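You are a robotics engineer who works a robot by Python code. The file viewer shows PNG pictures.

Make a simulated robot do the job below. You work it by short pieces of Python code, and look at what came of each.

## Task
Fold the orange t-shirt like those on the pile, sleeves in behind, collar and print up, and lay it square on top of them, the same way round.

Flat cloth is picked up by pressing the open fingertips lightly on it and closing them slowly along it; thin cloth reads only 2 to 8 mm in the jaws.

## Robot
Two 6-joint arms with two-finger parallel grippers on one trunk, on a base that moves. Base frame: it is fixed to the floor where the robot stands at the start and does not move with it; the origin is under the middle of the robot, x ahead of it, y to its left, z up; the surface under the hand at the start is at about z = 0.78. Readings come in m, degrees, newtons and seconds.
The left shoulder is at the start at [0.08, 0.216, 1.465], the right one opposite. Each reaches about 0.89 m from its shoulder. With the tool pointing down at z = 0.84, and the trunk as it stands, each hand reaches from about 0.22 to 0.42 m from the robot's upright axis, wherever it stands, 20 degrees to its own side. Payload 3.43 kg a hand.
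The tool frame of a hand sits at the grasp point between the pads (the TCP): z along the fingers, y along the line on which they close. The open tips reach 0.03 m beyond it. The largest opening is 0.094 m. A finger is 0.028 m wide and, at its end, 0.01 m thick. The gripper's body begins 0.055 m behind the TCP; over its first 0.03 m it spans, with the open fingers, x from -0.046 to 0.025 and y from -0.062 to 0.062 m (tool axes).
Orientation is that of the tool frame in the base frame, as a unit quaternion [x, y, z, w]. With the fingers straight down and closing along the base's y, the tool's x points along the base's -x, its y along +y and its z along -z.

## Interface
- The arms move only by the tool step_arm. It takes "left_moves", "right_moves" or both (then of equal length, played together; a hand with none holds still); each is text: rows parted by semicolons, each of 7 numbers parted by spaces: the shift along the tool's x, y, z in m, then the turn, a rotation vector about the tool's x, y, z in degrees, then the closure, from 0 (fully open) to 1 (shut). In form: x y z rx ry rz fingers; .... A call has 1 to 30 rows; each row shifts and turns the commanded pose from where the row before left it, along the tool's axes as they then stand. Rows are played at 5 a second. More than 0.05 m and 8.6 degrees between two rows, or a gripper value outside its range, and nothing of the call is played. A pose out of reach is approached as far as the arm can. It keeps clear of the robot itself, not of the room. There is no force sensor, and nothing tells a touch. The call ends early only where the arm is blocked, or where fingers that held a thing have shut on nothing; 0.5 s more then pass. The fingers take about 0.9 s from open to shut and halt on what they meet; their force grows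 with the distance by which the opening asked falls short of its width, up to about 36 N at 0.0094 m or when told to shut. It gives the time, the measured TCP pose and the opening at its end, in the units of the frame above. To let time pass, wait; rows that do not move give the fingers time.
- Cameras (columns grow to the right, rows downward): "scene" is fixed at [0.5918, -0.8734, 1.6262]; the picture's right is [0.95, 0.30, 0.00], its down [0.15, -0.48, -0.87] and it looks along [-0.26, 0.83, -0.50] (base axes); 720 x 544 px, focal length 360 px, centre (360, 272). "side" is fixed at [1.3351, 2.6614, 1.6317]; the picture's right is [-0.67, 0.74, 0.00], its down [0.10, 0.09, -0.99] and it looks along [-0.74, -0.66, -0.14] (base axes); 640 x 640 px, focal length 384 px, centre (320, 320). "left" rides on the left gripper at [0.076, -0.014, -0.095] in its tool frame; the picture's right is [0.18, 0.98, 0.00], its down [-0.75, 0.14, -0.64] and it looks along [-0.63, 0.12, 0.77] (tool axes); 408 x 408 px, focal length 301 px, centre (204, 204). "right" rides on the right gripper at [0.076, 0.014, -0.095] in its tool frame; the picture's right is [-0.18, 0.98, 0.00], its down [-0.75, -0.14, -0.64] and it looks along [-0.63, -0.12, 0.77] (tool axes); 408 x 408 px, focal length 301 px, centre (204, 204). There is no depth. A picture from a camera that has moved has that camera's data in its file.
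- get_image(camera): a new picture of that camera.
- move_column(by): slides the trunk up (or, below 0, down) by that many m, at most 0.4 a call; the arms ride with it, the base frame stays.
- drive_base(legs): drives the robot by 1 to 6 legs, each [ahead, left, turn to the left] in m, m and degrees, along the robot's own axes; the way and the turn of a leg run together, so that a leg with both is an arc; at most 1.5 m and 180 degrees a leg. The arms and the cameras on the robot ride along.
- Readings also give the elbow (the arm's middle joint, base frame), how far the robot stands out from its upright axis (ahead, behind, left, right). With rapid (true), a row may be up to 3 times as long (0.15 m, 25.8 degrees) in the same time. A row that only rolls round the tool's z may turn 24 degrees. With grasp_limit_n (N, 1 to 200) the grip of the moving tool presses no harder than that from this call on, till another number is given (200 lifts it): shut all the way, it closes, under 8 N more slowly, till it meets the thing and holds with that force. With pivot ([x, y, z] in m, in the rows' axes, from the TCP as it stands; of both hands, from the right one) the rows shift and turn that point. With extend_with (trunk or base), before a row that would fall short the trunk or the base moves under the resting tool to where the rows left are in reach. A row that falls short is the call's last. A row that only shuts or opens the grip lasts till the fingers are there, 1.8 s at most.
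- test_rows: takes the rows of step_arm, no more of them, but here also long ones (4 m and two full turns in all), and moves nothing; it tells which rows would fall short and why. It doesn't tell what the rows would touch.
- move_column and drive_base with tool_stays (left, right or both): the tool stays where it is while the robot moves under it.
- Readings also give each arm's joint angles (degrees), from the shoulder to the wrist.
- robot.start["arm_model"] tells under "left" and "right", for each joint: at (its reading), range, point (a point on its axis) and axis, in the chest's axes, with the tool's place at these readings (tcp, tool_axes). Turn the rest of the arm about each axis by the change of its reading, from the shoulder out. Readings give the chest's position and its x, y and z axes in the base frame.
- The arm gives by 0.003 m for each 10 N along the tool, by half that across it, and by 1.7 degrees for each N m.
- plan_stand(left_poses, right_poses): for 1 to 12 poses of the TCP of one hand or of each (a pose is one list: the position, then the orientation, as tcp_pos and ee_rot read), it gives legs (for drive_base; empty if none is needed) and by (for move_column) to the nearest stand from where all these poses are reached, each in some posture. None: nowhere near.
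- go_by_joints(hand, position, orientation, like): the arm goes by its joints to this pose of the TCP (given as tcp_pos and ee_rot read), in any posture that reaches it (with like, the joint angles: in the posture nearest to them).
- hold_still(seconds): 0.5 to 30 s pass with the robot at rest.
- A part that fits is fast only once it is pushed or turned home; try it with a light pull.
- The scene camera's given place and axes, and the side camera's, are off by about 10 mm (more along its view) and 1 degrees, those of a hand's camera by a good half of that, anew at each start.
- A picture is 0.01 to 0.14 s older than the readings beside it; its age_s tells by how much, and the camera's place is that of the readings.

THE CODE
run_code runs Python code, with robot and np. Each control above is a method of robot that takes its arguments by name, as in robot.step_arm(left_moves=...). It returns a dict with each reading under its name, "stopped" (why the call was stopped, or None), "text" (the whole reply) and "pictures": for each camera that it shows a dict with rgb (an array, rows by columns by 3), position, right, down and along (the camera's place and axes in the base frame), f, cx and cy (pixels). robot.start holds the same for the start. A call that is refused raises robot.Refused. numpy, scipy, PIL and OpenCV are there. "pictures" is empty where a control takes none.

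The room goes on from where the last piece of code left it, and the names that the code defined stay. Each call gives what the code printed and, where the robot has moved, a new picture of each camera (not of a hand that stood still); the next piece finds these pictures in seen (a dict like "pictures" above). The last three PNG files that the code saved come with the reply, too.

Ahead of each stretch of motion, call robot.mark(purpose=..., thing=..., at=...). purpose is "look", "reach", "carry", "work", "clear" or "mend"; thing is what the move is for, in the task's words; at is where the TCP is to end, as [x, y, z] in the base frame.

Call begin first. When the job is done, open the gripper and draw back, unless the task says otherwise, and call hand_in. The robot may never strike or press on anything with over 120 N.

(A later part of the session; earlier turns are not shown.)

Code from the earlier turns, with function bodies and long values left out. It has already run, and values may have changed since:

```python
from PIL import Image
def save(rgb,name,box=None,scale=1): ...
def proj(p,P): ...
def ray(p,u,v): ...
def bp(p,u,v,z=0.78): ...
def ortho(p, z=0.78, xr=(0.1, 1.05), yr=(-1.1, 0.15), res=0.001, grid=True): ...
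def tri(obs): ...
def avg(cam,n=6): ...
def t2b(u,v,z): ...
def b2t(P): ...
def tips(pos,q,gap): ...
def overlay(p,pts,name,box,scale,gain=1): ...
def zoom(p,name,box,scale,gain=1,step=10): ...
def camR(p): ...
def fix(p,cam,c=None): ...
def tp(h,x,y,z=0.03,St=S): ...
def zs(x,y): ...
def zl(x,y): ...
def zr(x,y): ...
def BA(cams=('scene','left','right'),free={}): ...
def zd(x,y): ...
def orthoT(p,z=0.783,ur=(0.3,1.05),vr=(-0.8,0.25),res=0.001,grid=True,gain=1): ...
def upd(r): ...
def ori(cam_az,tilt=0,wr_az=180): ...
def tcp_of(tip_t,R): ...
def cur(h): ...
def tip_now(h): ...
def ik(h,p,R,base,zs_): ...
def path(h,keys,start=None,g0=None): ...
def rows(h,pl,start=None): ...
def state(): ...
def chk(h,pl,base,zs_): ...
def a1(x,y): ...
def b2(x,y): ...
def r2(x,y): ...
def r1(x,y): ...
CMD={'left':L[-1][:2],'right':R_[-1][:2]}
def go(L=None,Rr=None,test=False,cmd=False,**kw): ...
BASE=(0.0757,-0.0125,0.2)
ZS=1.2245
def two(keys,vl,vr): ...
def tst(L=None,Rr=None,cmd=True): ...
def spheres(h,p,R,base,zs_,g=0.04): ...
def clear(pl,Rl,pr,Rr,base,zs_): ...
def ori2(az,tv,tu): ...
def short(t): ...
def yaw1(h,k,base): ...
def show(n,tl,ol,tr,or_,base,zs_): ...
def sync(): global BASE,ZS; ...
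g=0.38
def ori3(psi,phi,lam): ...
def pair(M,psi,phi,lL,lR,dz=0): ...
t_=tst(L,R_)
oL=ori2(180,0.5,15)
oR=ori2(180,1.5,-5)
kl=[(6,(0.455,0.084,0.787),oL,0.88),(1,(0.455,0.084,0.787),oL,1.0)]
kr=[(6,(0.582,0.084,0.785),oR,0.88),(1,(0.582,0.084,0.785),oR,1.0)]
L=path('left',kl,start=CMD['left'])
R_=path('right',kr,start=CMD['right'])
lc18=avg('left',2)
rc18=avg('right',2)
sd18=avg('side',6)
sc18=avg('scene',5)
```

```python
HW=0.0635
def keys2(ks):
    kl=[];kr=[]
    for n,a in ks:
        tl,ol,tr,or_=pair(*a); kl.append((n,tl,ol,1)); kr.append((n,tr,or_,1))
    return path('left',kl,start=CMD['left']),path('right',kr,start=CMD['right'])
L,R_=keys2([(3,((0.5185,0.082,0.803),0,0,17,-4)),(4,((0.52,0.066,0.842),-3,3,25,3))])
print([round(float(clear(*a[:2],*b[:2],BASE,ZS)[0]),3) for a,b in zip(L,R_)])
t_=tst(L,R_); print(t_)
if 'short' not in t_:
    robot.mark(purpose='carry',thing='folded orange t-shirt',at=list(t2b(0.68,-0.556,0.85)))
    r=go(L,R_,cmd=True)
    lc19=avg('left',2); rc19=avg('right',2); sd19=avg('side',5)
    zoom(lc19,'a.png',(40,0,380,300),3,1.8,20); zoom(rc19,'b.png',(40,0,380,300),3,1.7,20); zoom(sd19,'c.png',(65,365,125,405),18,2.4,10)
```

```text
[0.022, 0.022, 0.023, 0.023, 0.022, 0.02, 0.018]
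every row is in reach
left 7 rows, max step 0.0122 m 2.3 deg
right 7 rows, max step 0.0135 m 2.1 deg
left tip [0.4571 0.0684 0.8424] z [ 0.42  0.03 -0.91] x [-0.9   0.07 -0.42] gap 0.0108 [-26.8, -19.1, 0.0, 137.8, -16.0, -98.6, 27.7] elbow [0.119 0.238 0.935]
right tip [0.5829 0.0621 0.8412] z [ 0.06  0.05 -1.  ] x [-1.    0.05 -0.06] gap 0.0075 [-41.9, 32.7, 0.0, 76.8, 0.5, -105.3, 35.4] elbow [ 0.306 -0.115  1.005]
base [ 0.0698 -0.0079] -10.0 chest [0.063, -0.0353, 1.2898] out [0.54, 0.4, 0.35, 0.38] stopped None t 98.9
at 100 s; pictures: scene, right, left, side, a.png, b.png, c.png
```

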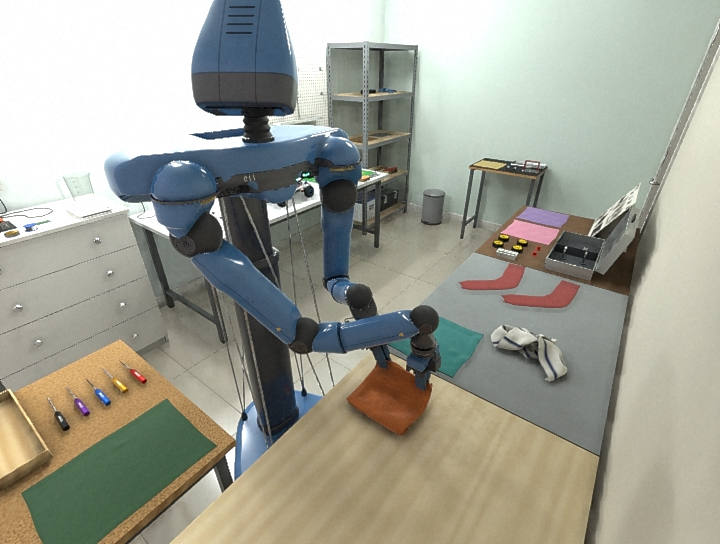

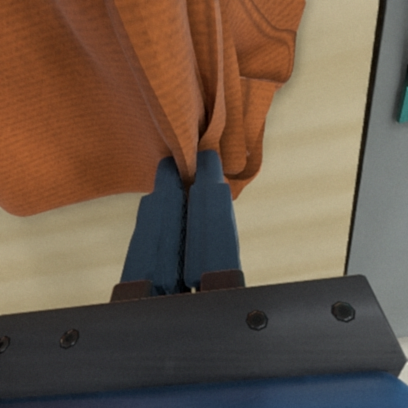

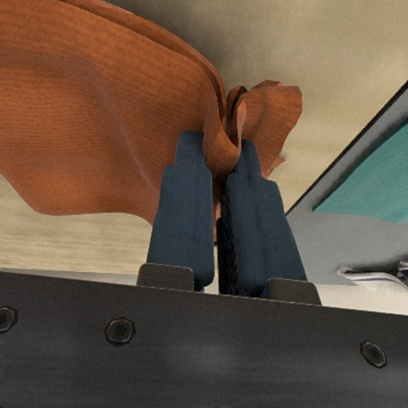

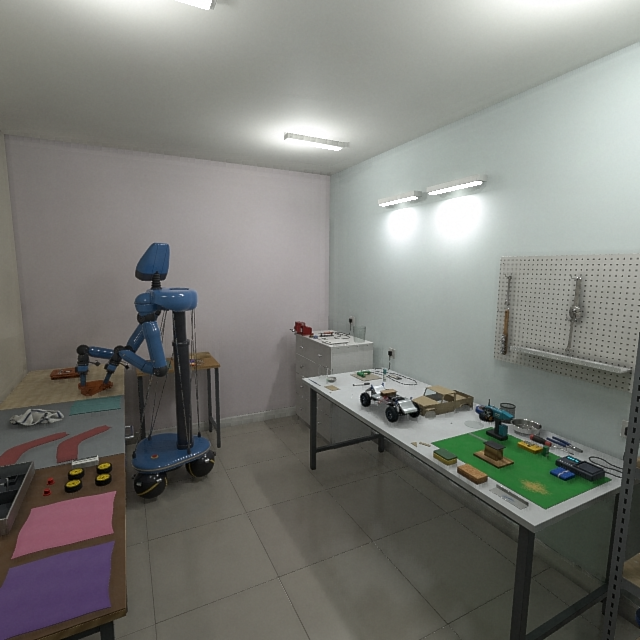

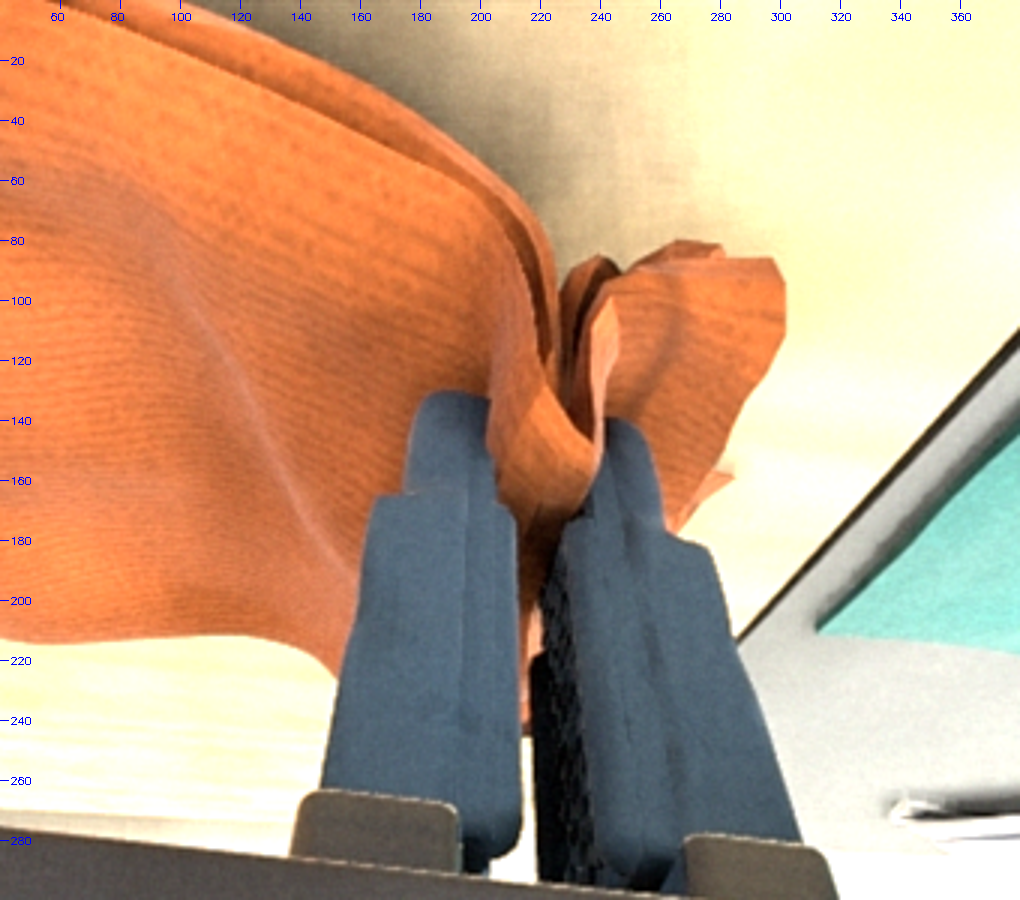

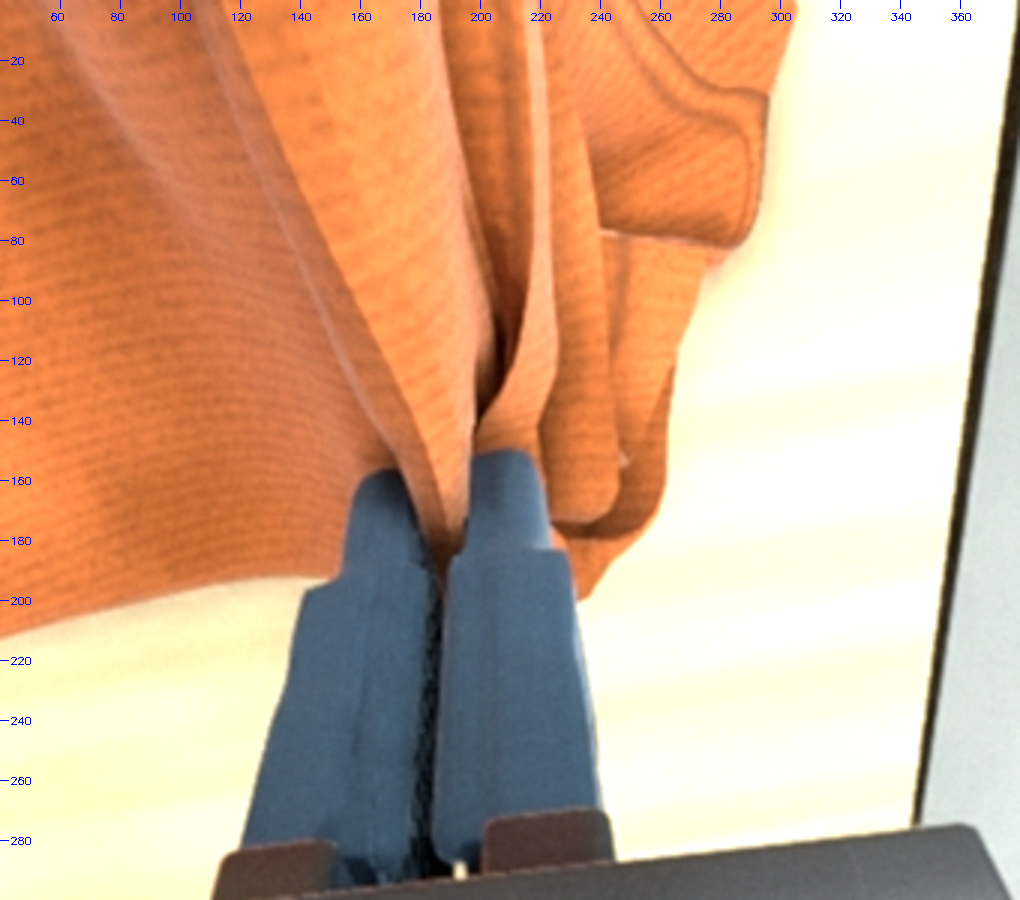

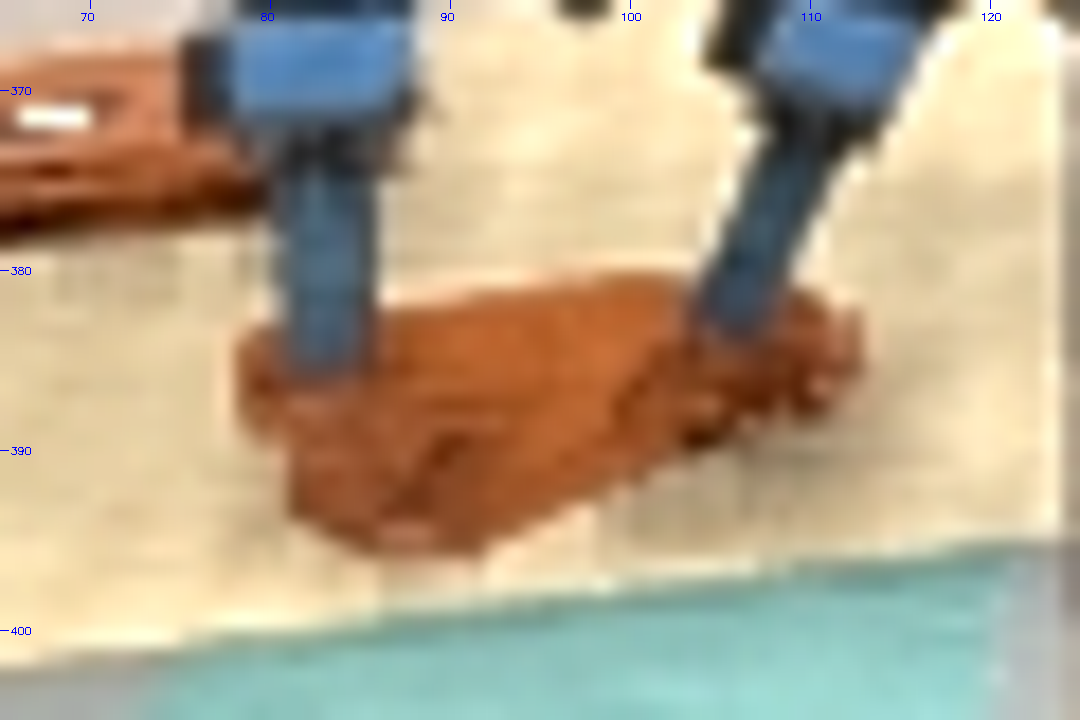

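```python
sc19=avg('scene',4); r19=fix(rc19,'right'); l19=fix(lc19,'left'); s19=fix(sc19,'scene'); d19=fix(sd19,'side')
for n,px in dict(corner=(287,81),seam=(296,31),top=(304,2)).items(): print(n,[b2t(bp(r19,*px,z)).round(3) for z in(0.783,0.795,0.81)])
X,e=tri([(r19,287,81),(d19,86,396)]); print(b2t(X),e)
zoom(sc19,'a.png',(330,340,460,450),9,1.6,10)
Image.fromarray(orthoT(r19,z=0.783,ur=(0.48,0.68),vr=(-0.12,0.2),res=0.0003,gain=1.6)).save('b.png')
r18=fix(rc18,'right')
Image.fromarray(orthoT(r18,z=0.786,ur=(0.48,0.68),vr=(-0.12,0.2),res=0.0003,gain=1.6)).save('c.png')
```

```text
corner [array([0.572, 0.125, 0.783]), array([0.567, 0.122, 0.795]), array([0.56 , 0.119, 0.81 ])]
seam [array([0.546, 0.131, 0.783]), array([0.543, 0.128, 0.795]), array([0.538, 0.124, 0.81 ])]
top [array([0.534, 0.136, 0.783]), array([0.531, 0.132, 0.795]), array([0.528, 0.128, 0.81 ])]
[0.5688 0.124  0.7869] [array([-0.3, -2.8]), array([-0.3, -0.1])]
at 100 s; pictures: a.png, b.png, c.png
```

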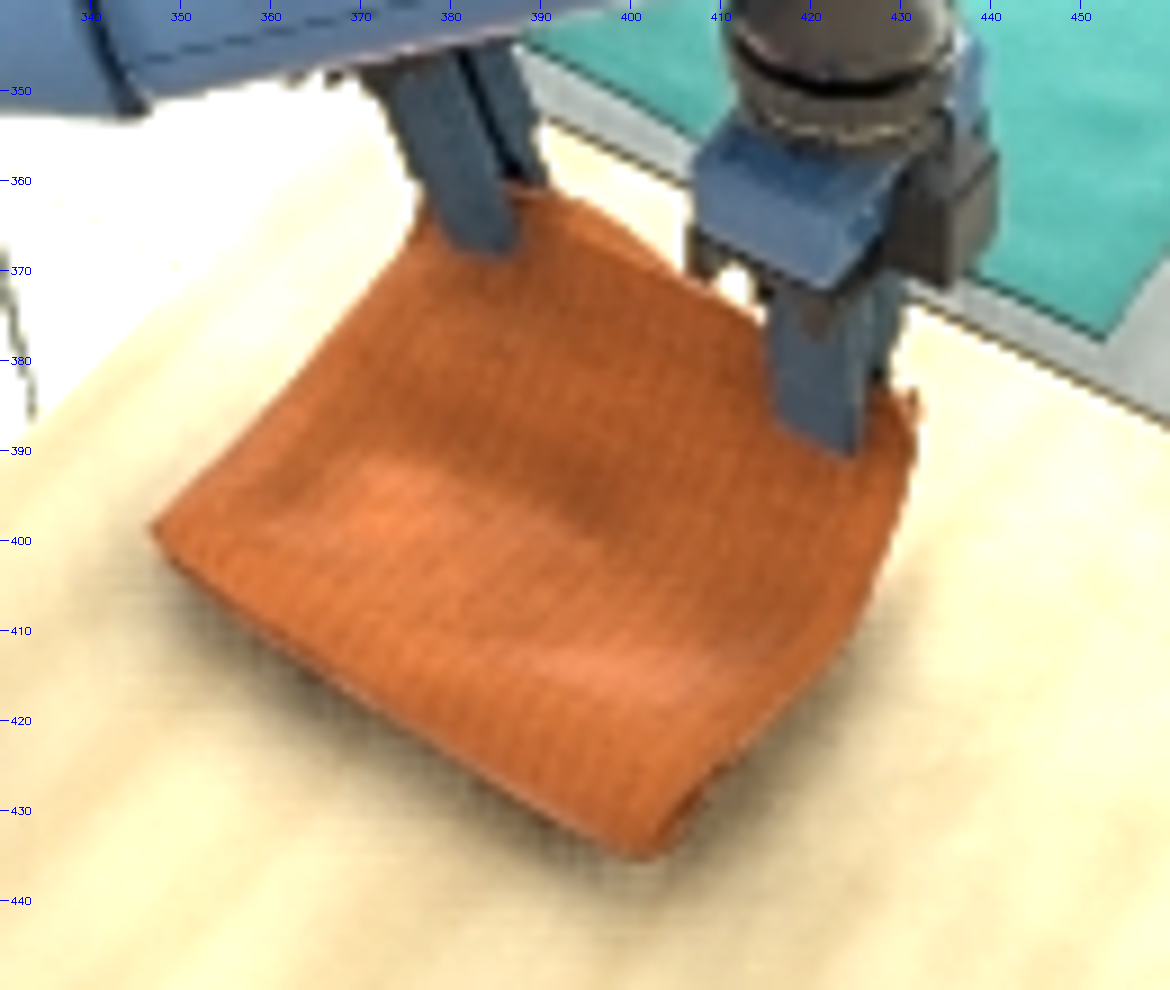

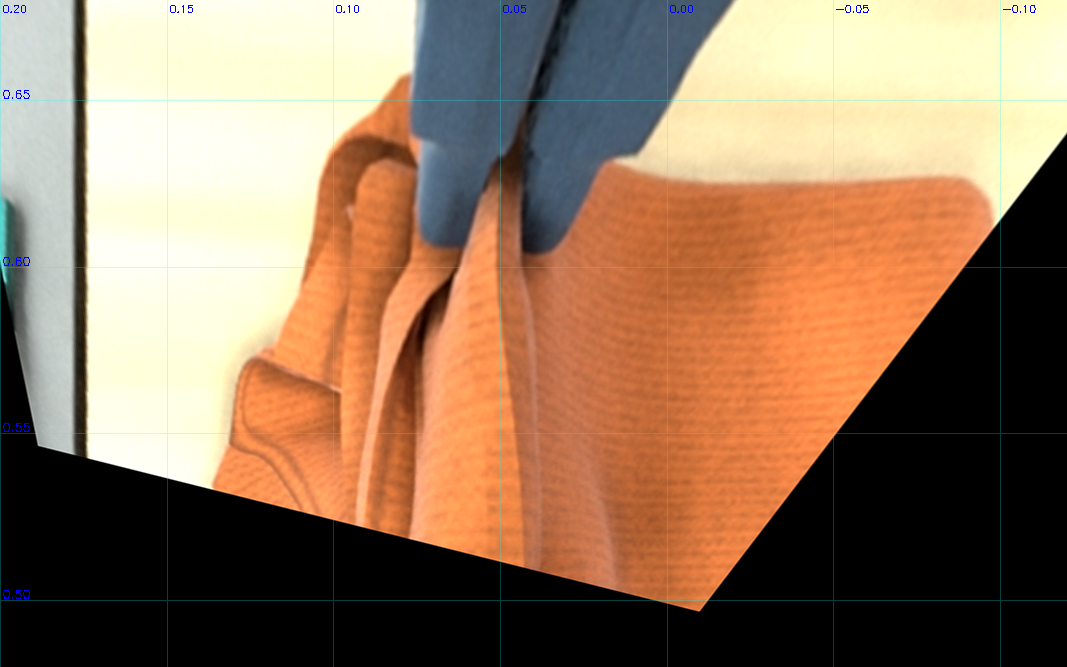

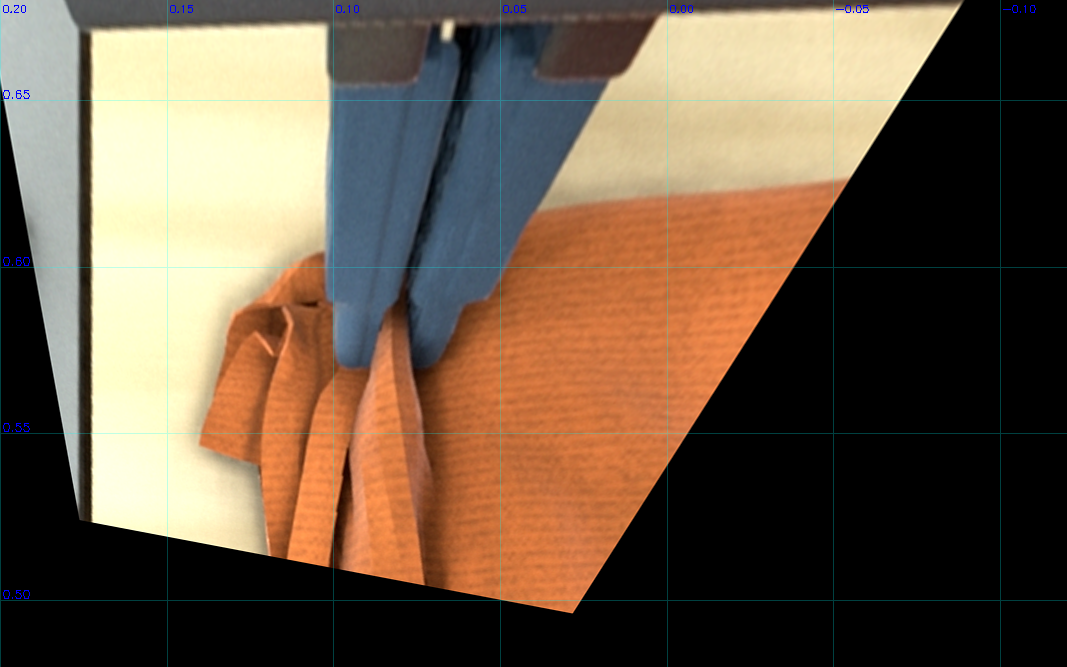

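```python
L=path('left',[(4,(0.456,0.080,0.806),ori2(180,0,24),1),(2,(0.456,0.083,0.797),ori2(180,0,24),1)],start=CMD['left'])
R_=path('right',[(6,(0.583,0.070,0.830),ori2(180,0,0),1)],start=CMD['right'])
print([round(float(clear(*a[:2],*b[:2],BASE,ZS)[0]),3) for a,b in zip(L,R_)])
t_=tst(L,R_); print(t_)
if 'short' not in t_:
    robot.mark(purpose='mend',thing='folded orange t-shirt, far collar corner',at=list(t2b(0.575,0.09,0.82)))
    r=go(L,R_,cmd=True)
    rc20=avg('right',2); lc20=avg('left',2); sd20=avg('side',5); r20=fix(rc20,'right')
    Image.fromarray(orthoT(r20,z=0.783,ur=(0.48,0.68),vr=(-0.12,0.2),res=0.0003,gain=1.6)).save('a.png')
    zoom(sd20,'b.png',(65,365,125,405),18,2.4,10); zoom(lc20,'c.png',(40,0,380,300),3,1.8,20)
```

```text
[0.024, 0.027, 0.03, 0.032, 0.035, 0.037]
every row is in reach
left 6 rows, max step 0.0117 m 1.1 deg
right 6 rows, max step 0.0025 m 0.9 deg
left tip [0.4567 0.0818 0.7973] z [ 0.41 -0.   -0.91] x [-0.91 -0.   -0.41] gap 0.0108 [-22.0, -23.1, 0.0, 132.3, -12.5, -88.3, 29.9] elbow [0.094 0.246 0.942]
right tip [0.5828 0.0692 0.8287] z [-0.  0. -1.] x [-1. -0.  0.] gap 0.0075 [-42.7, 35.9, 0.0, 69.0, 0.1, -104.8, 33.1] elbow [ 0.317 -0.104  1.018]
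base [ 0.0698 -0.0079] -10.0 chest [0.0633, -0.0352, 1.2898] out [0.54, 0.4, 0.35, 0.38] stopped None t 102.0
at 104 s; pictures: scene, right, left, side, a.png, b.png, c.png
```

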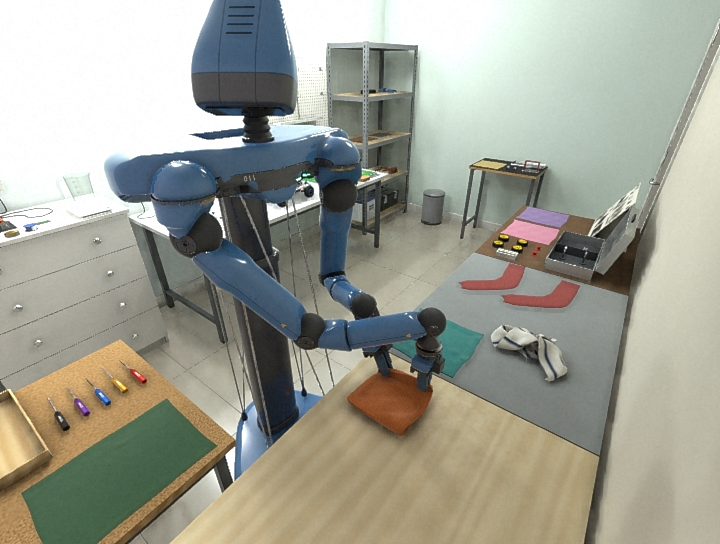

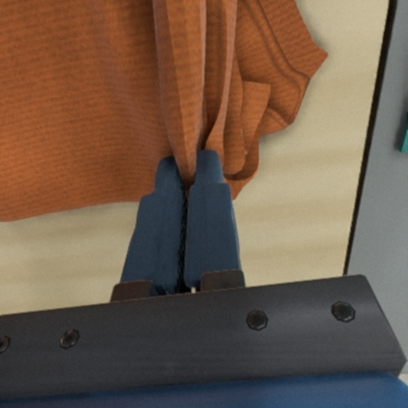

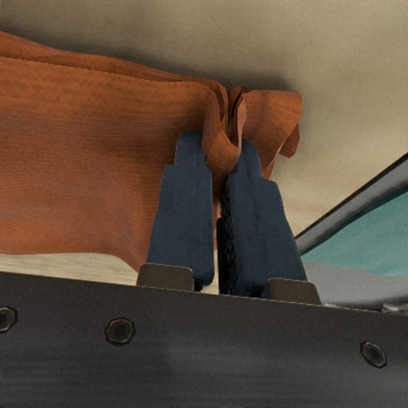

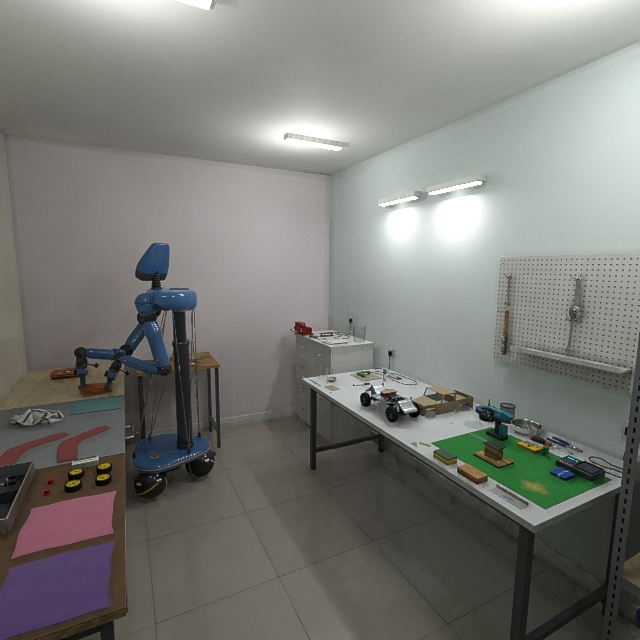

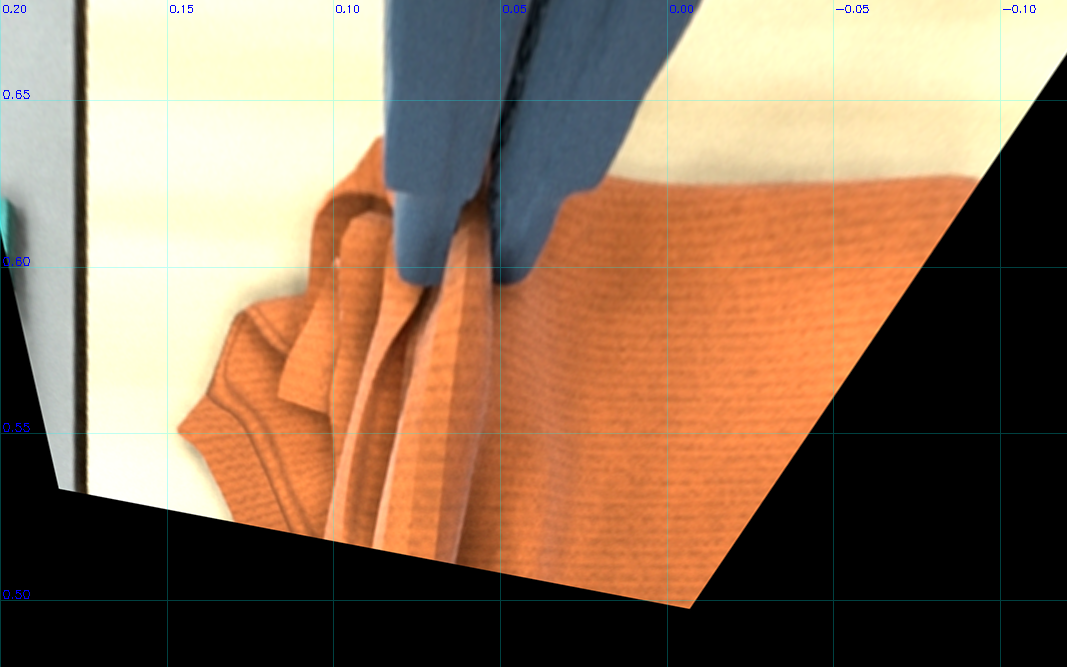

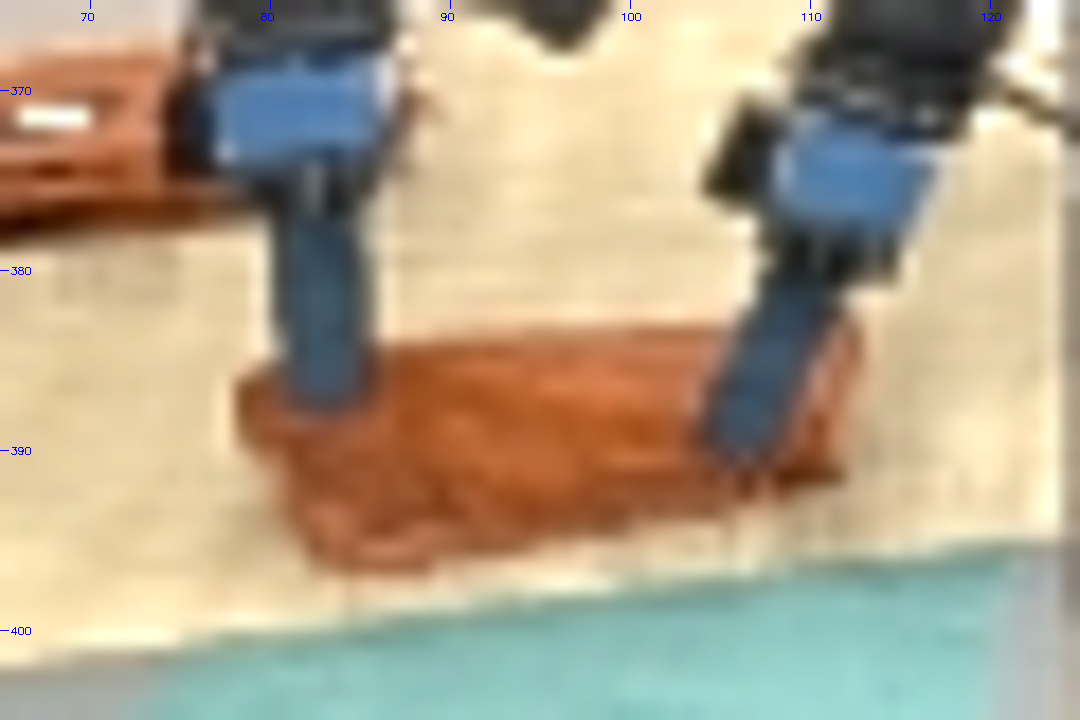

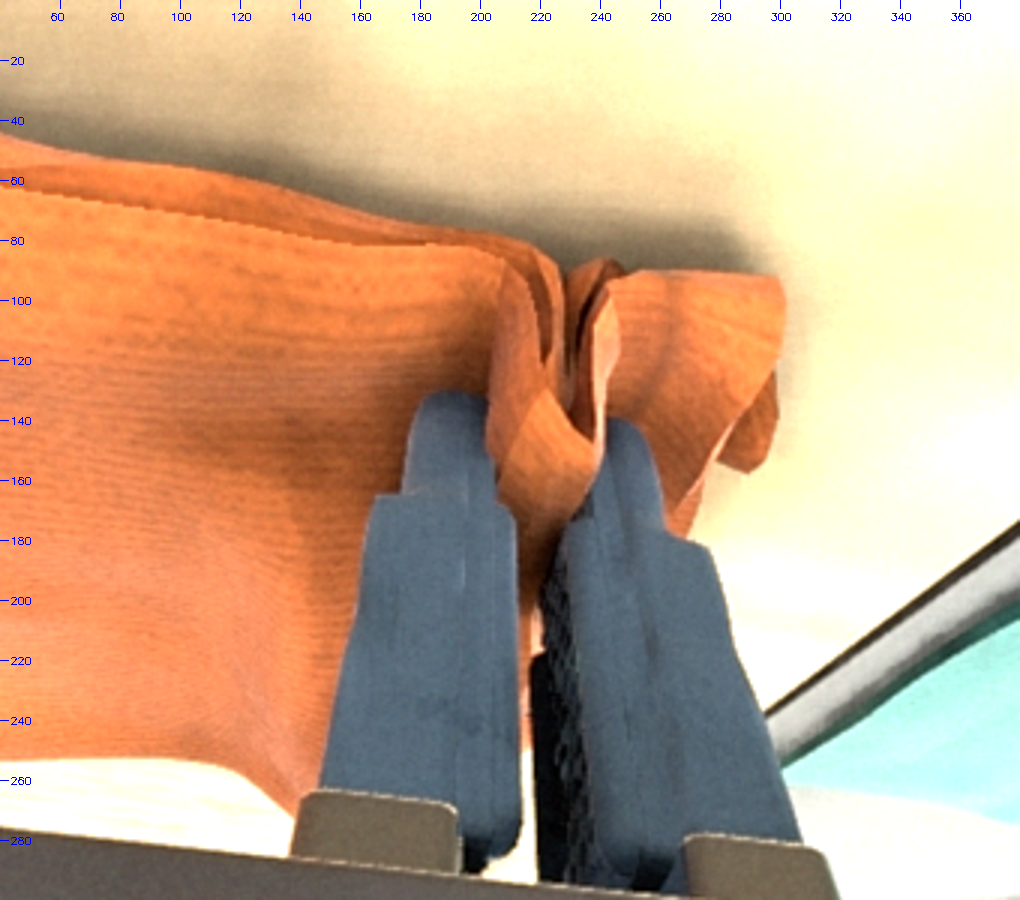

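```python
g=0.36
oR=ori2(180,1.5,0)
R_=path('right',[(3,(0.582,0.084,0.804),oR,1),(1,(0.582,0.084,0.804),oR,g),(2,(0.569,0.087,0.803),oR,g),(4,(0.568,0.087,0.784),oR,g)],start=CMD['right'])
print([round(float(clear(*CMD['left'],*b[:2],BASE,ZS)[0]),3) for b in R_])
t_=tst(None,R_); print(t_)
if 'short' not in t_:
    robot.mark(purpose='mend',thing='folded orange t-shirt, far collar corner',at=list(R_[-1][0]))
    r=go(None,R_,cmd=True)
    rc21=avg('right',2); lc21=avg('left',2)
    zoom(rc21,'a.png',(40,0,380,300),3,1.7,20); zoom(lc21,'b.png',(40,0,380,300),3,1.8,20)
```

```text
[0.031, 0.029, 0.028, 0.028, 0.023, 0.018, 0.017, 0.014, 0.011, 0.009]
every row is in reach
right 10 rows, max step 0.0154 m 0.5 deg
left tip [0.4559 0.0817 0.7977] z [ 0.41  0.   -0.91] x [-0.91 -0.   -0.41] gap 0.0108 [-22.0, -23.1, 0.0, 132.3, -12.5, -88.3, 29.9] elbow [0.094 0.246 0.942]
right tip [0.5681 0.0865 0.7874] z [ 0.   -0.03 -1.  ] x [-1.  0. -0.] gap 0.0606 [-45.7, 35.8, 0.0, 61.5, -1.7, -98.4, 35.9] elbow [ 0.31  -0.094  1.018]
base [ 0.0698 -0.0079] -10.0 chest [0.0619, -0.0349, 1.29] out [0.53, 0.4, 0.35, 0.38] stopped None t 110.9
at 111 s; pictures: scene, right, side, a.png, b.png
```

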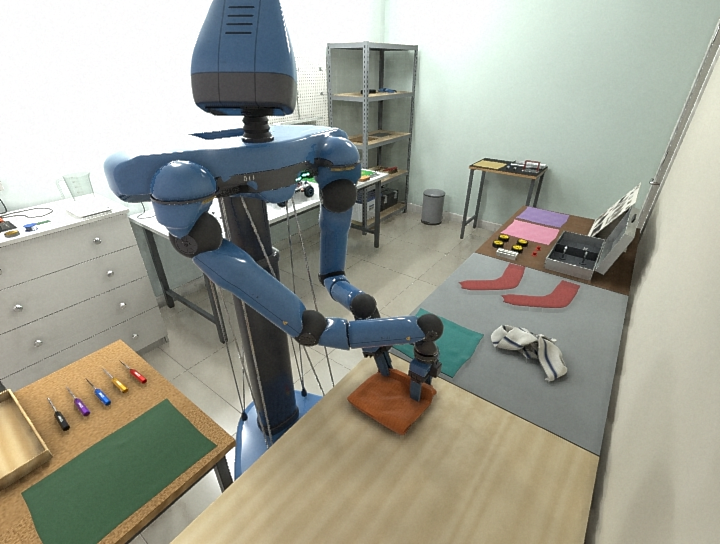

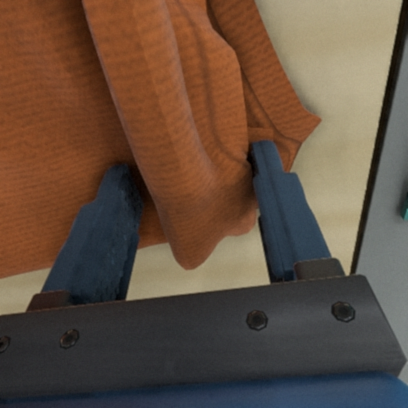

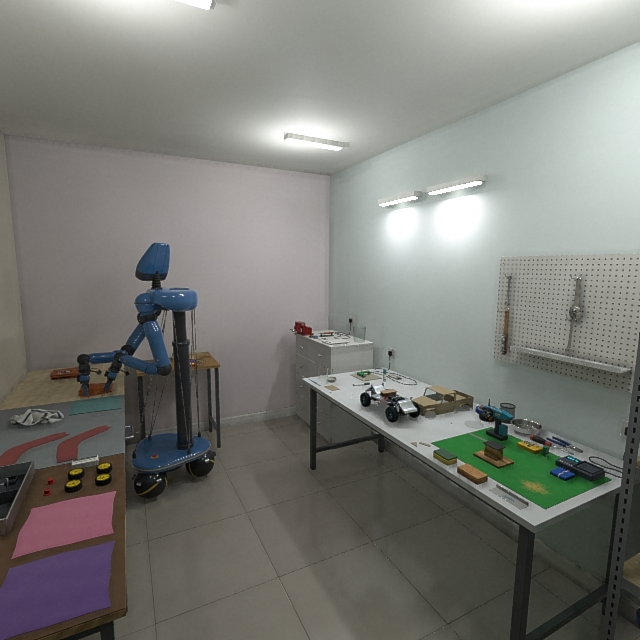

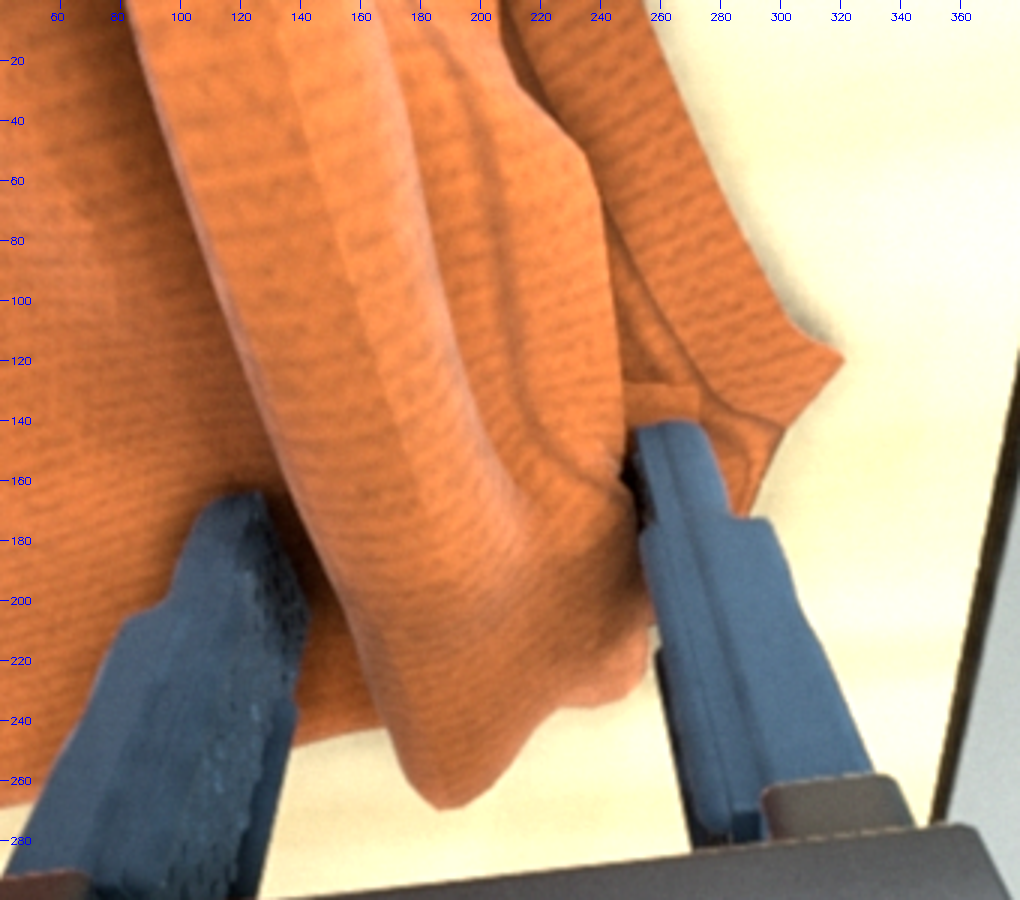

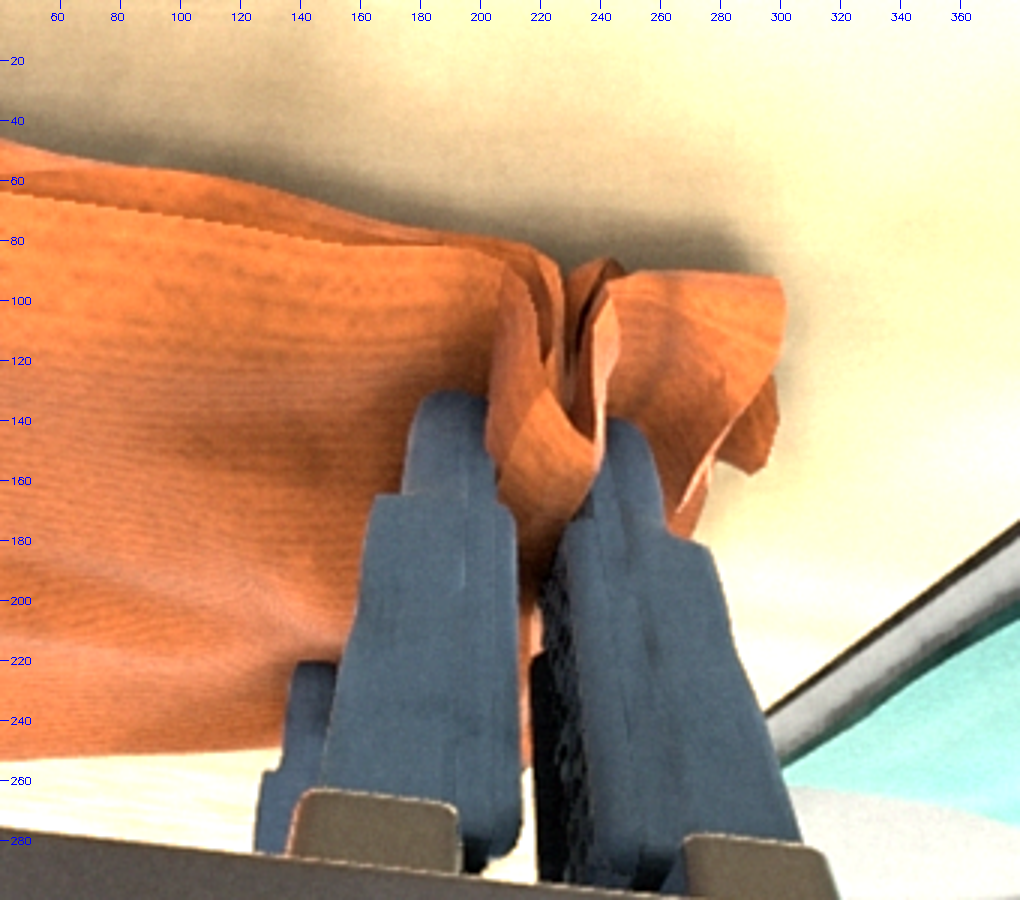

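```python
R_=path('right',[(6,(0.568,0.075,0.7835),ori2(180,1.5,0),0.86),(1,(0.568,0.075,0.7835),ori2(180,1.5,0),1.0)],start=CMD['right'])
robot.mark(purpose='mend',thing='folded orange t-shirt, far collar corner',at=list(R_[-1][0]))
r=go(None,R_,cmd=True)
rc22=avg('right',2); sc22=avg('scene',3)
zoom(rc22,'a.png',(40,0,380,300),3,1.7,20); zoom(sc22,'b.png',(330,340,460,450),9,1.6,10)
```

```text
right 7 rows, max step 0.0035 m 0.0 deg
left tip [0.456  0.0817 0.7975] z [ 0.41  0.   -0.91] x [-0.91 -0.   -0.41] gap 0.0108 [-22.0, -23.1, 0.0, 132.3, -12.5, -88.4, 29.9] elbow [0.094 0.246 0.942]
right tip [0.5685 0.0744 0.7876] z [-0.   -0.03 -1.  ] x [-1. -0.  0.] gap 0.0102 [-44.6, 34.5, 0.0, 63.9, -1.3, -99.5, 34.7] elbow [ 0.307 -0.101  1.012]
base [ 0.0698 -0.0079] -10.0 chest [0.0621, -0.0352, 1.2899] out [0.53, 0.4, 0.35, 0.38] stopped None t 113.5
at 114 s; pictures: scene, right, side, a.png, b.png
```

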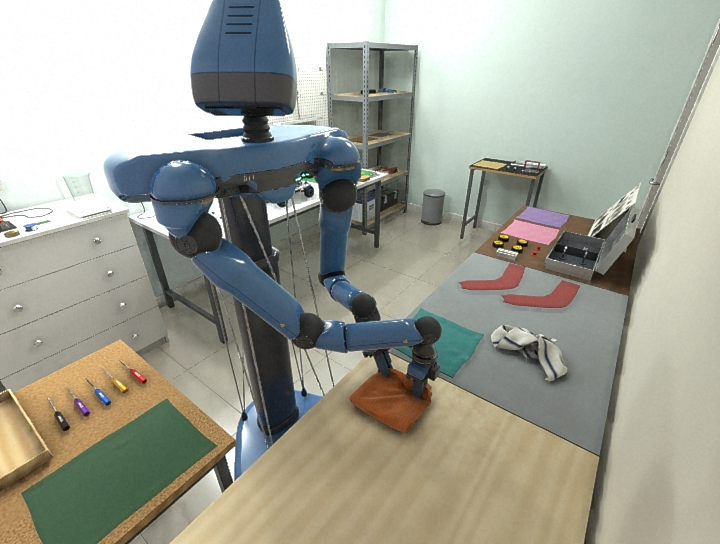

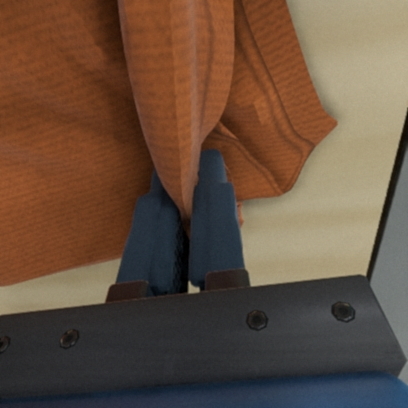

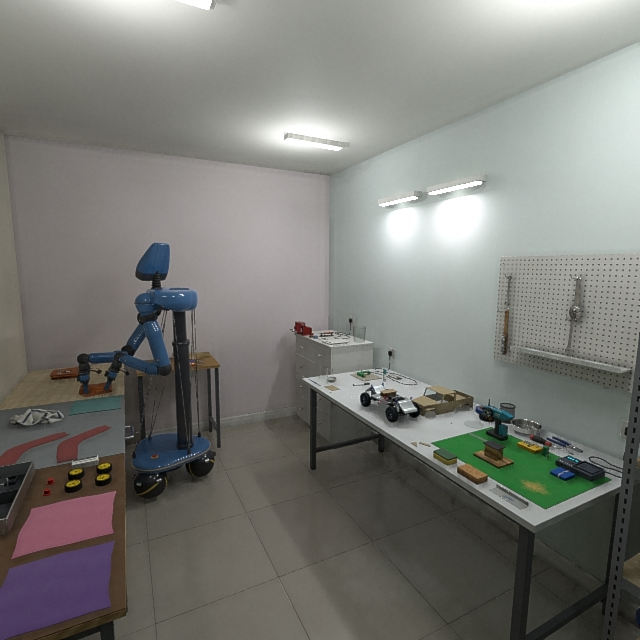

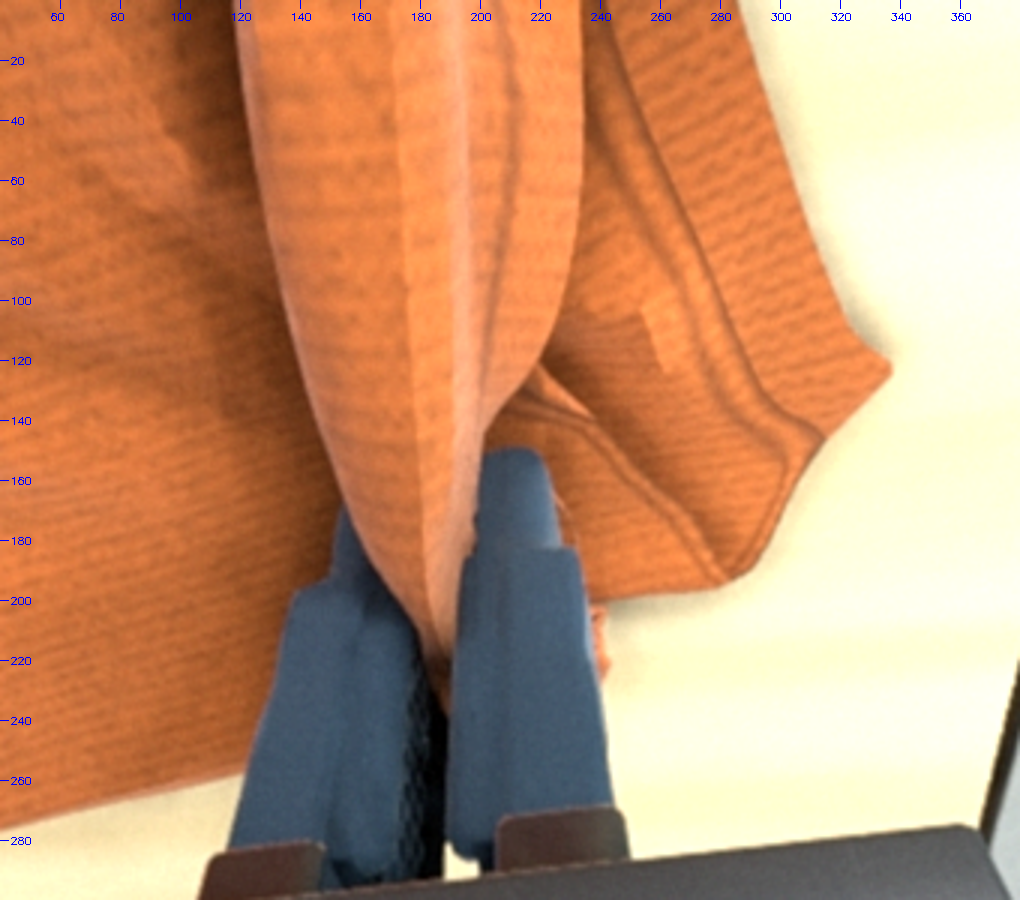

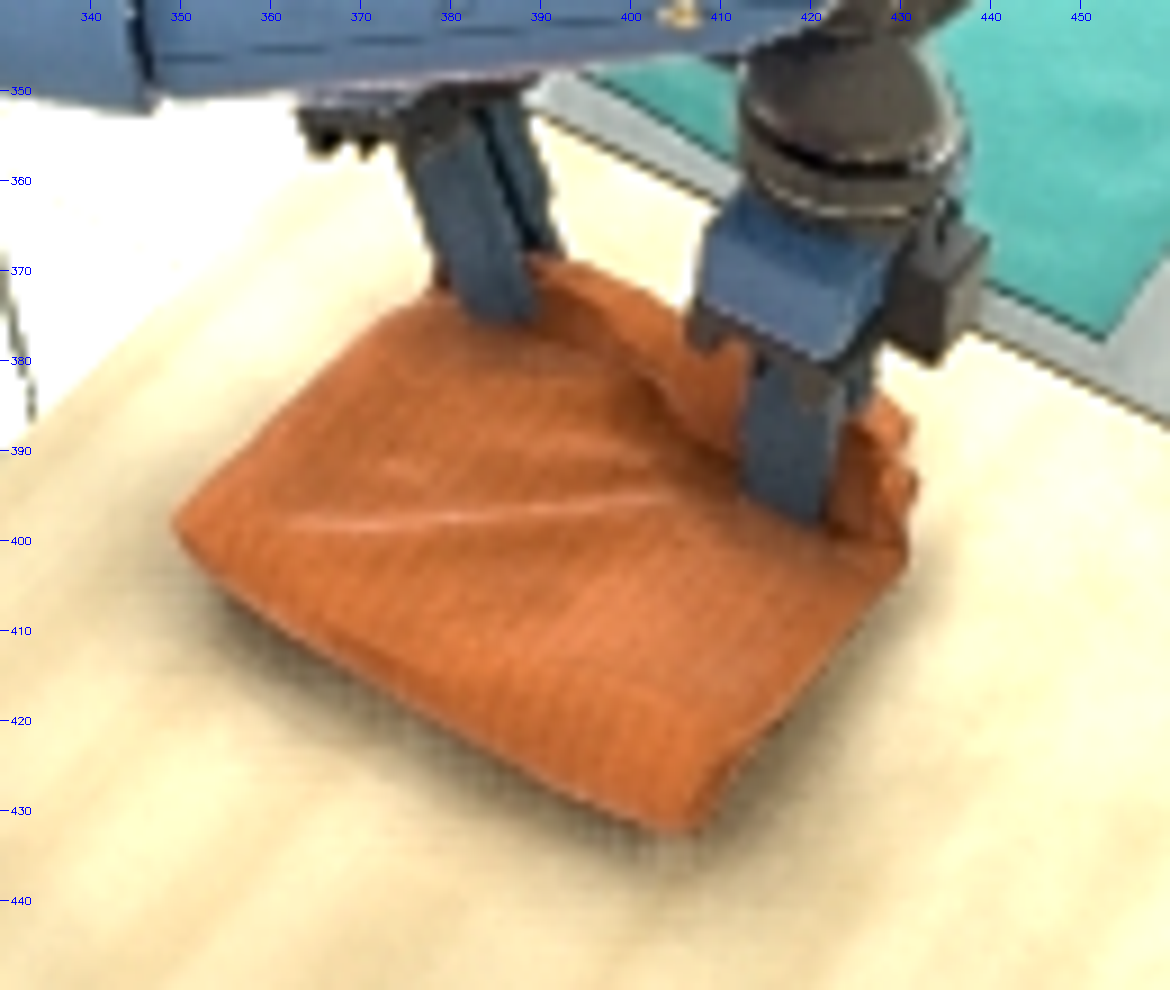

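```python
r22=fix(rc22,'right')
for n,px in dict(corner=(285,192),seam=(315,146),tip=(337,123),flapedge=(237,139)).items(): print(n,b2t(bp(r22,*px,0.783)).round(4))
def rpose(u,vin,zin,gap,lean):
    t=np.radians(lean); return (u,vin+gap/2*np.cos(t),zin-gap/2*np.sin(t)),ori2(180,lean,0),1-gap/0.0945
ks=[(2,(0.568,0.0745,0.797),ori2(180,1.5,0),1.0),(1,(0.568,0.0745,0.797),ori2(180,1.5,0),0.72),(4,*rpose(0.566,0.064,0.803,0.060,5))]
R_=path('right',ks,start=CMD['right'])
print([round(float(clear(*CMD['left'],*b[:2],BASE,ZS)[0]),3) for b in R_])
t_=tst(None,R_); print(t_)
if 'short' not in t_:
    robot.mark(purpose='mend',thing='folded orange t-shirt, far collar corner',at=list(R_[-1][0]))
    r=go(None,R_,cmd=True)
    rc23=avg('right',2); r23=fix(rc23,'right')
    zoom(rc23,'a.png',(40,0,380,300),3,1.7,20)
    Image.fromarray(orthoT(r23,z=0.784,ur=(0.50,0.64),vr=(0.0,0.18),res=0.0002,gain=1.6)).save('b.png')
```

```text
corner [0.5896 0.1202 0.783 ]
seam [0.5638 0.1347 0.783 ]
tip [0.5535 0.1439 0.783 ]
flapedge [0.5537 0.0985 0.783 ]
[0.009, 0.011, 0.011, 0.011, 0.013, 0.016, 0.015]
every row is in reach
right 7 rows, max step 0.0096 m 0.9 deg
left tip [0.4565 0.0819 0.7973] z [ 0.41 -0.   -0.91] x [-0.91 -0.   -0.41] gap 0.0108 [-22.0, -23.1, 0.0, 132.3, -12.4, -88.4, 29.9] elbow [0.094 0.246 0.942]
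right tip [0.5656 0.0936 0.7999] z [ 0.   -0.08 -1.  ] x [-1. -0. -0.] gap 0.06 [-47.4, 37.7, 0.0, 60.5, -4.0, -101.0, 37.1] elbow [ 0.312 -0.083  1.026]
base [ 0.0698 -0.0079] -10.0 chest [0.0633, -0.0349, 1.2898] out [0.52, 0.4, 0.35, 0.38] stopped None t 115.8
at 116 s; pictures: scene, right, side, a.png, b.png
```

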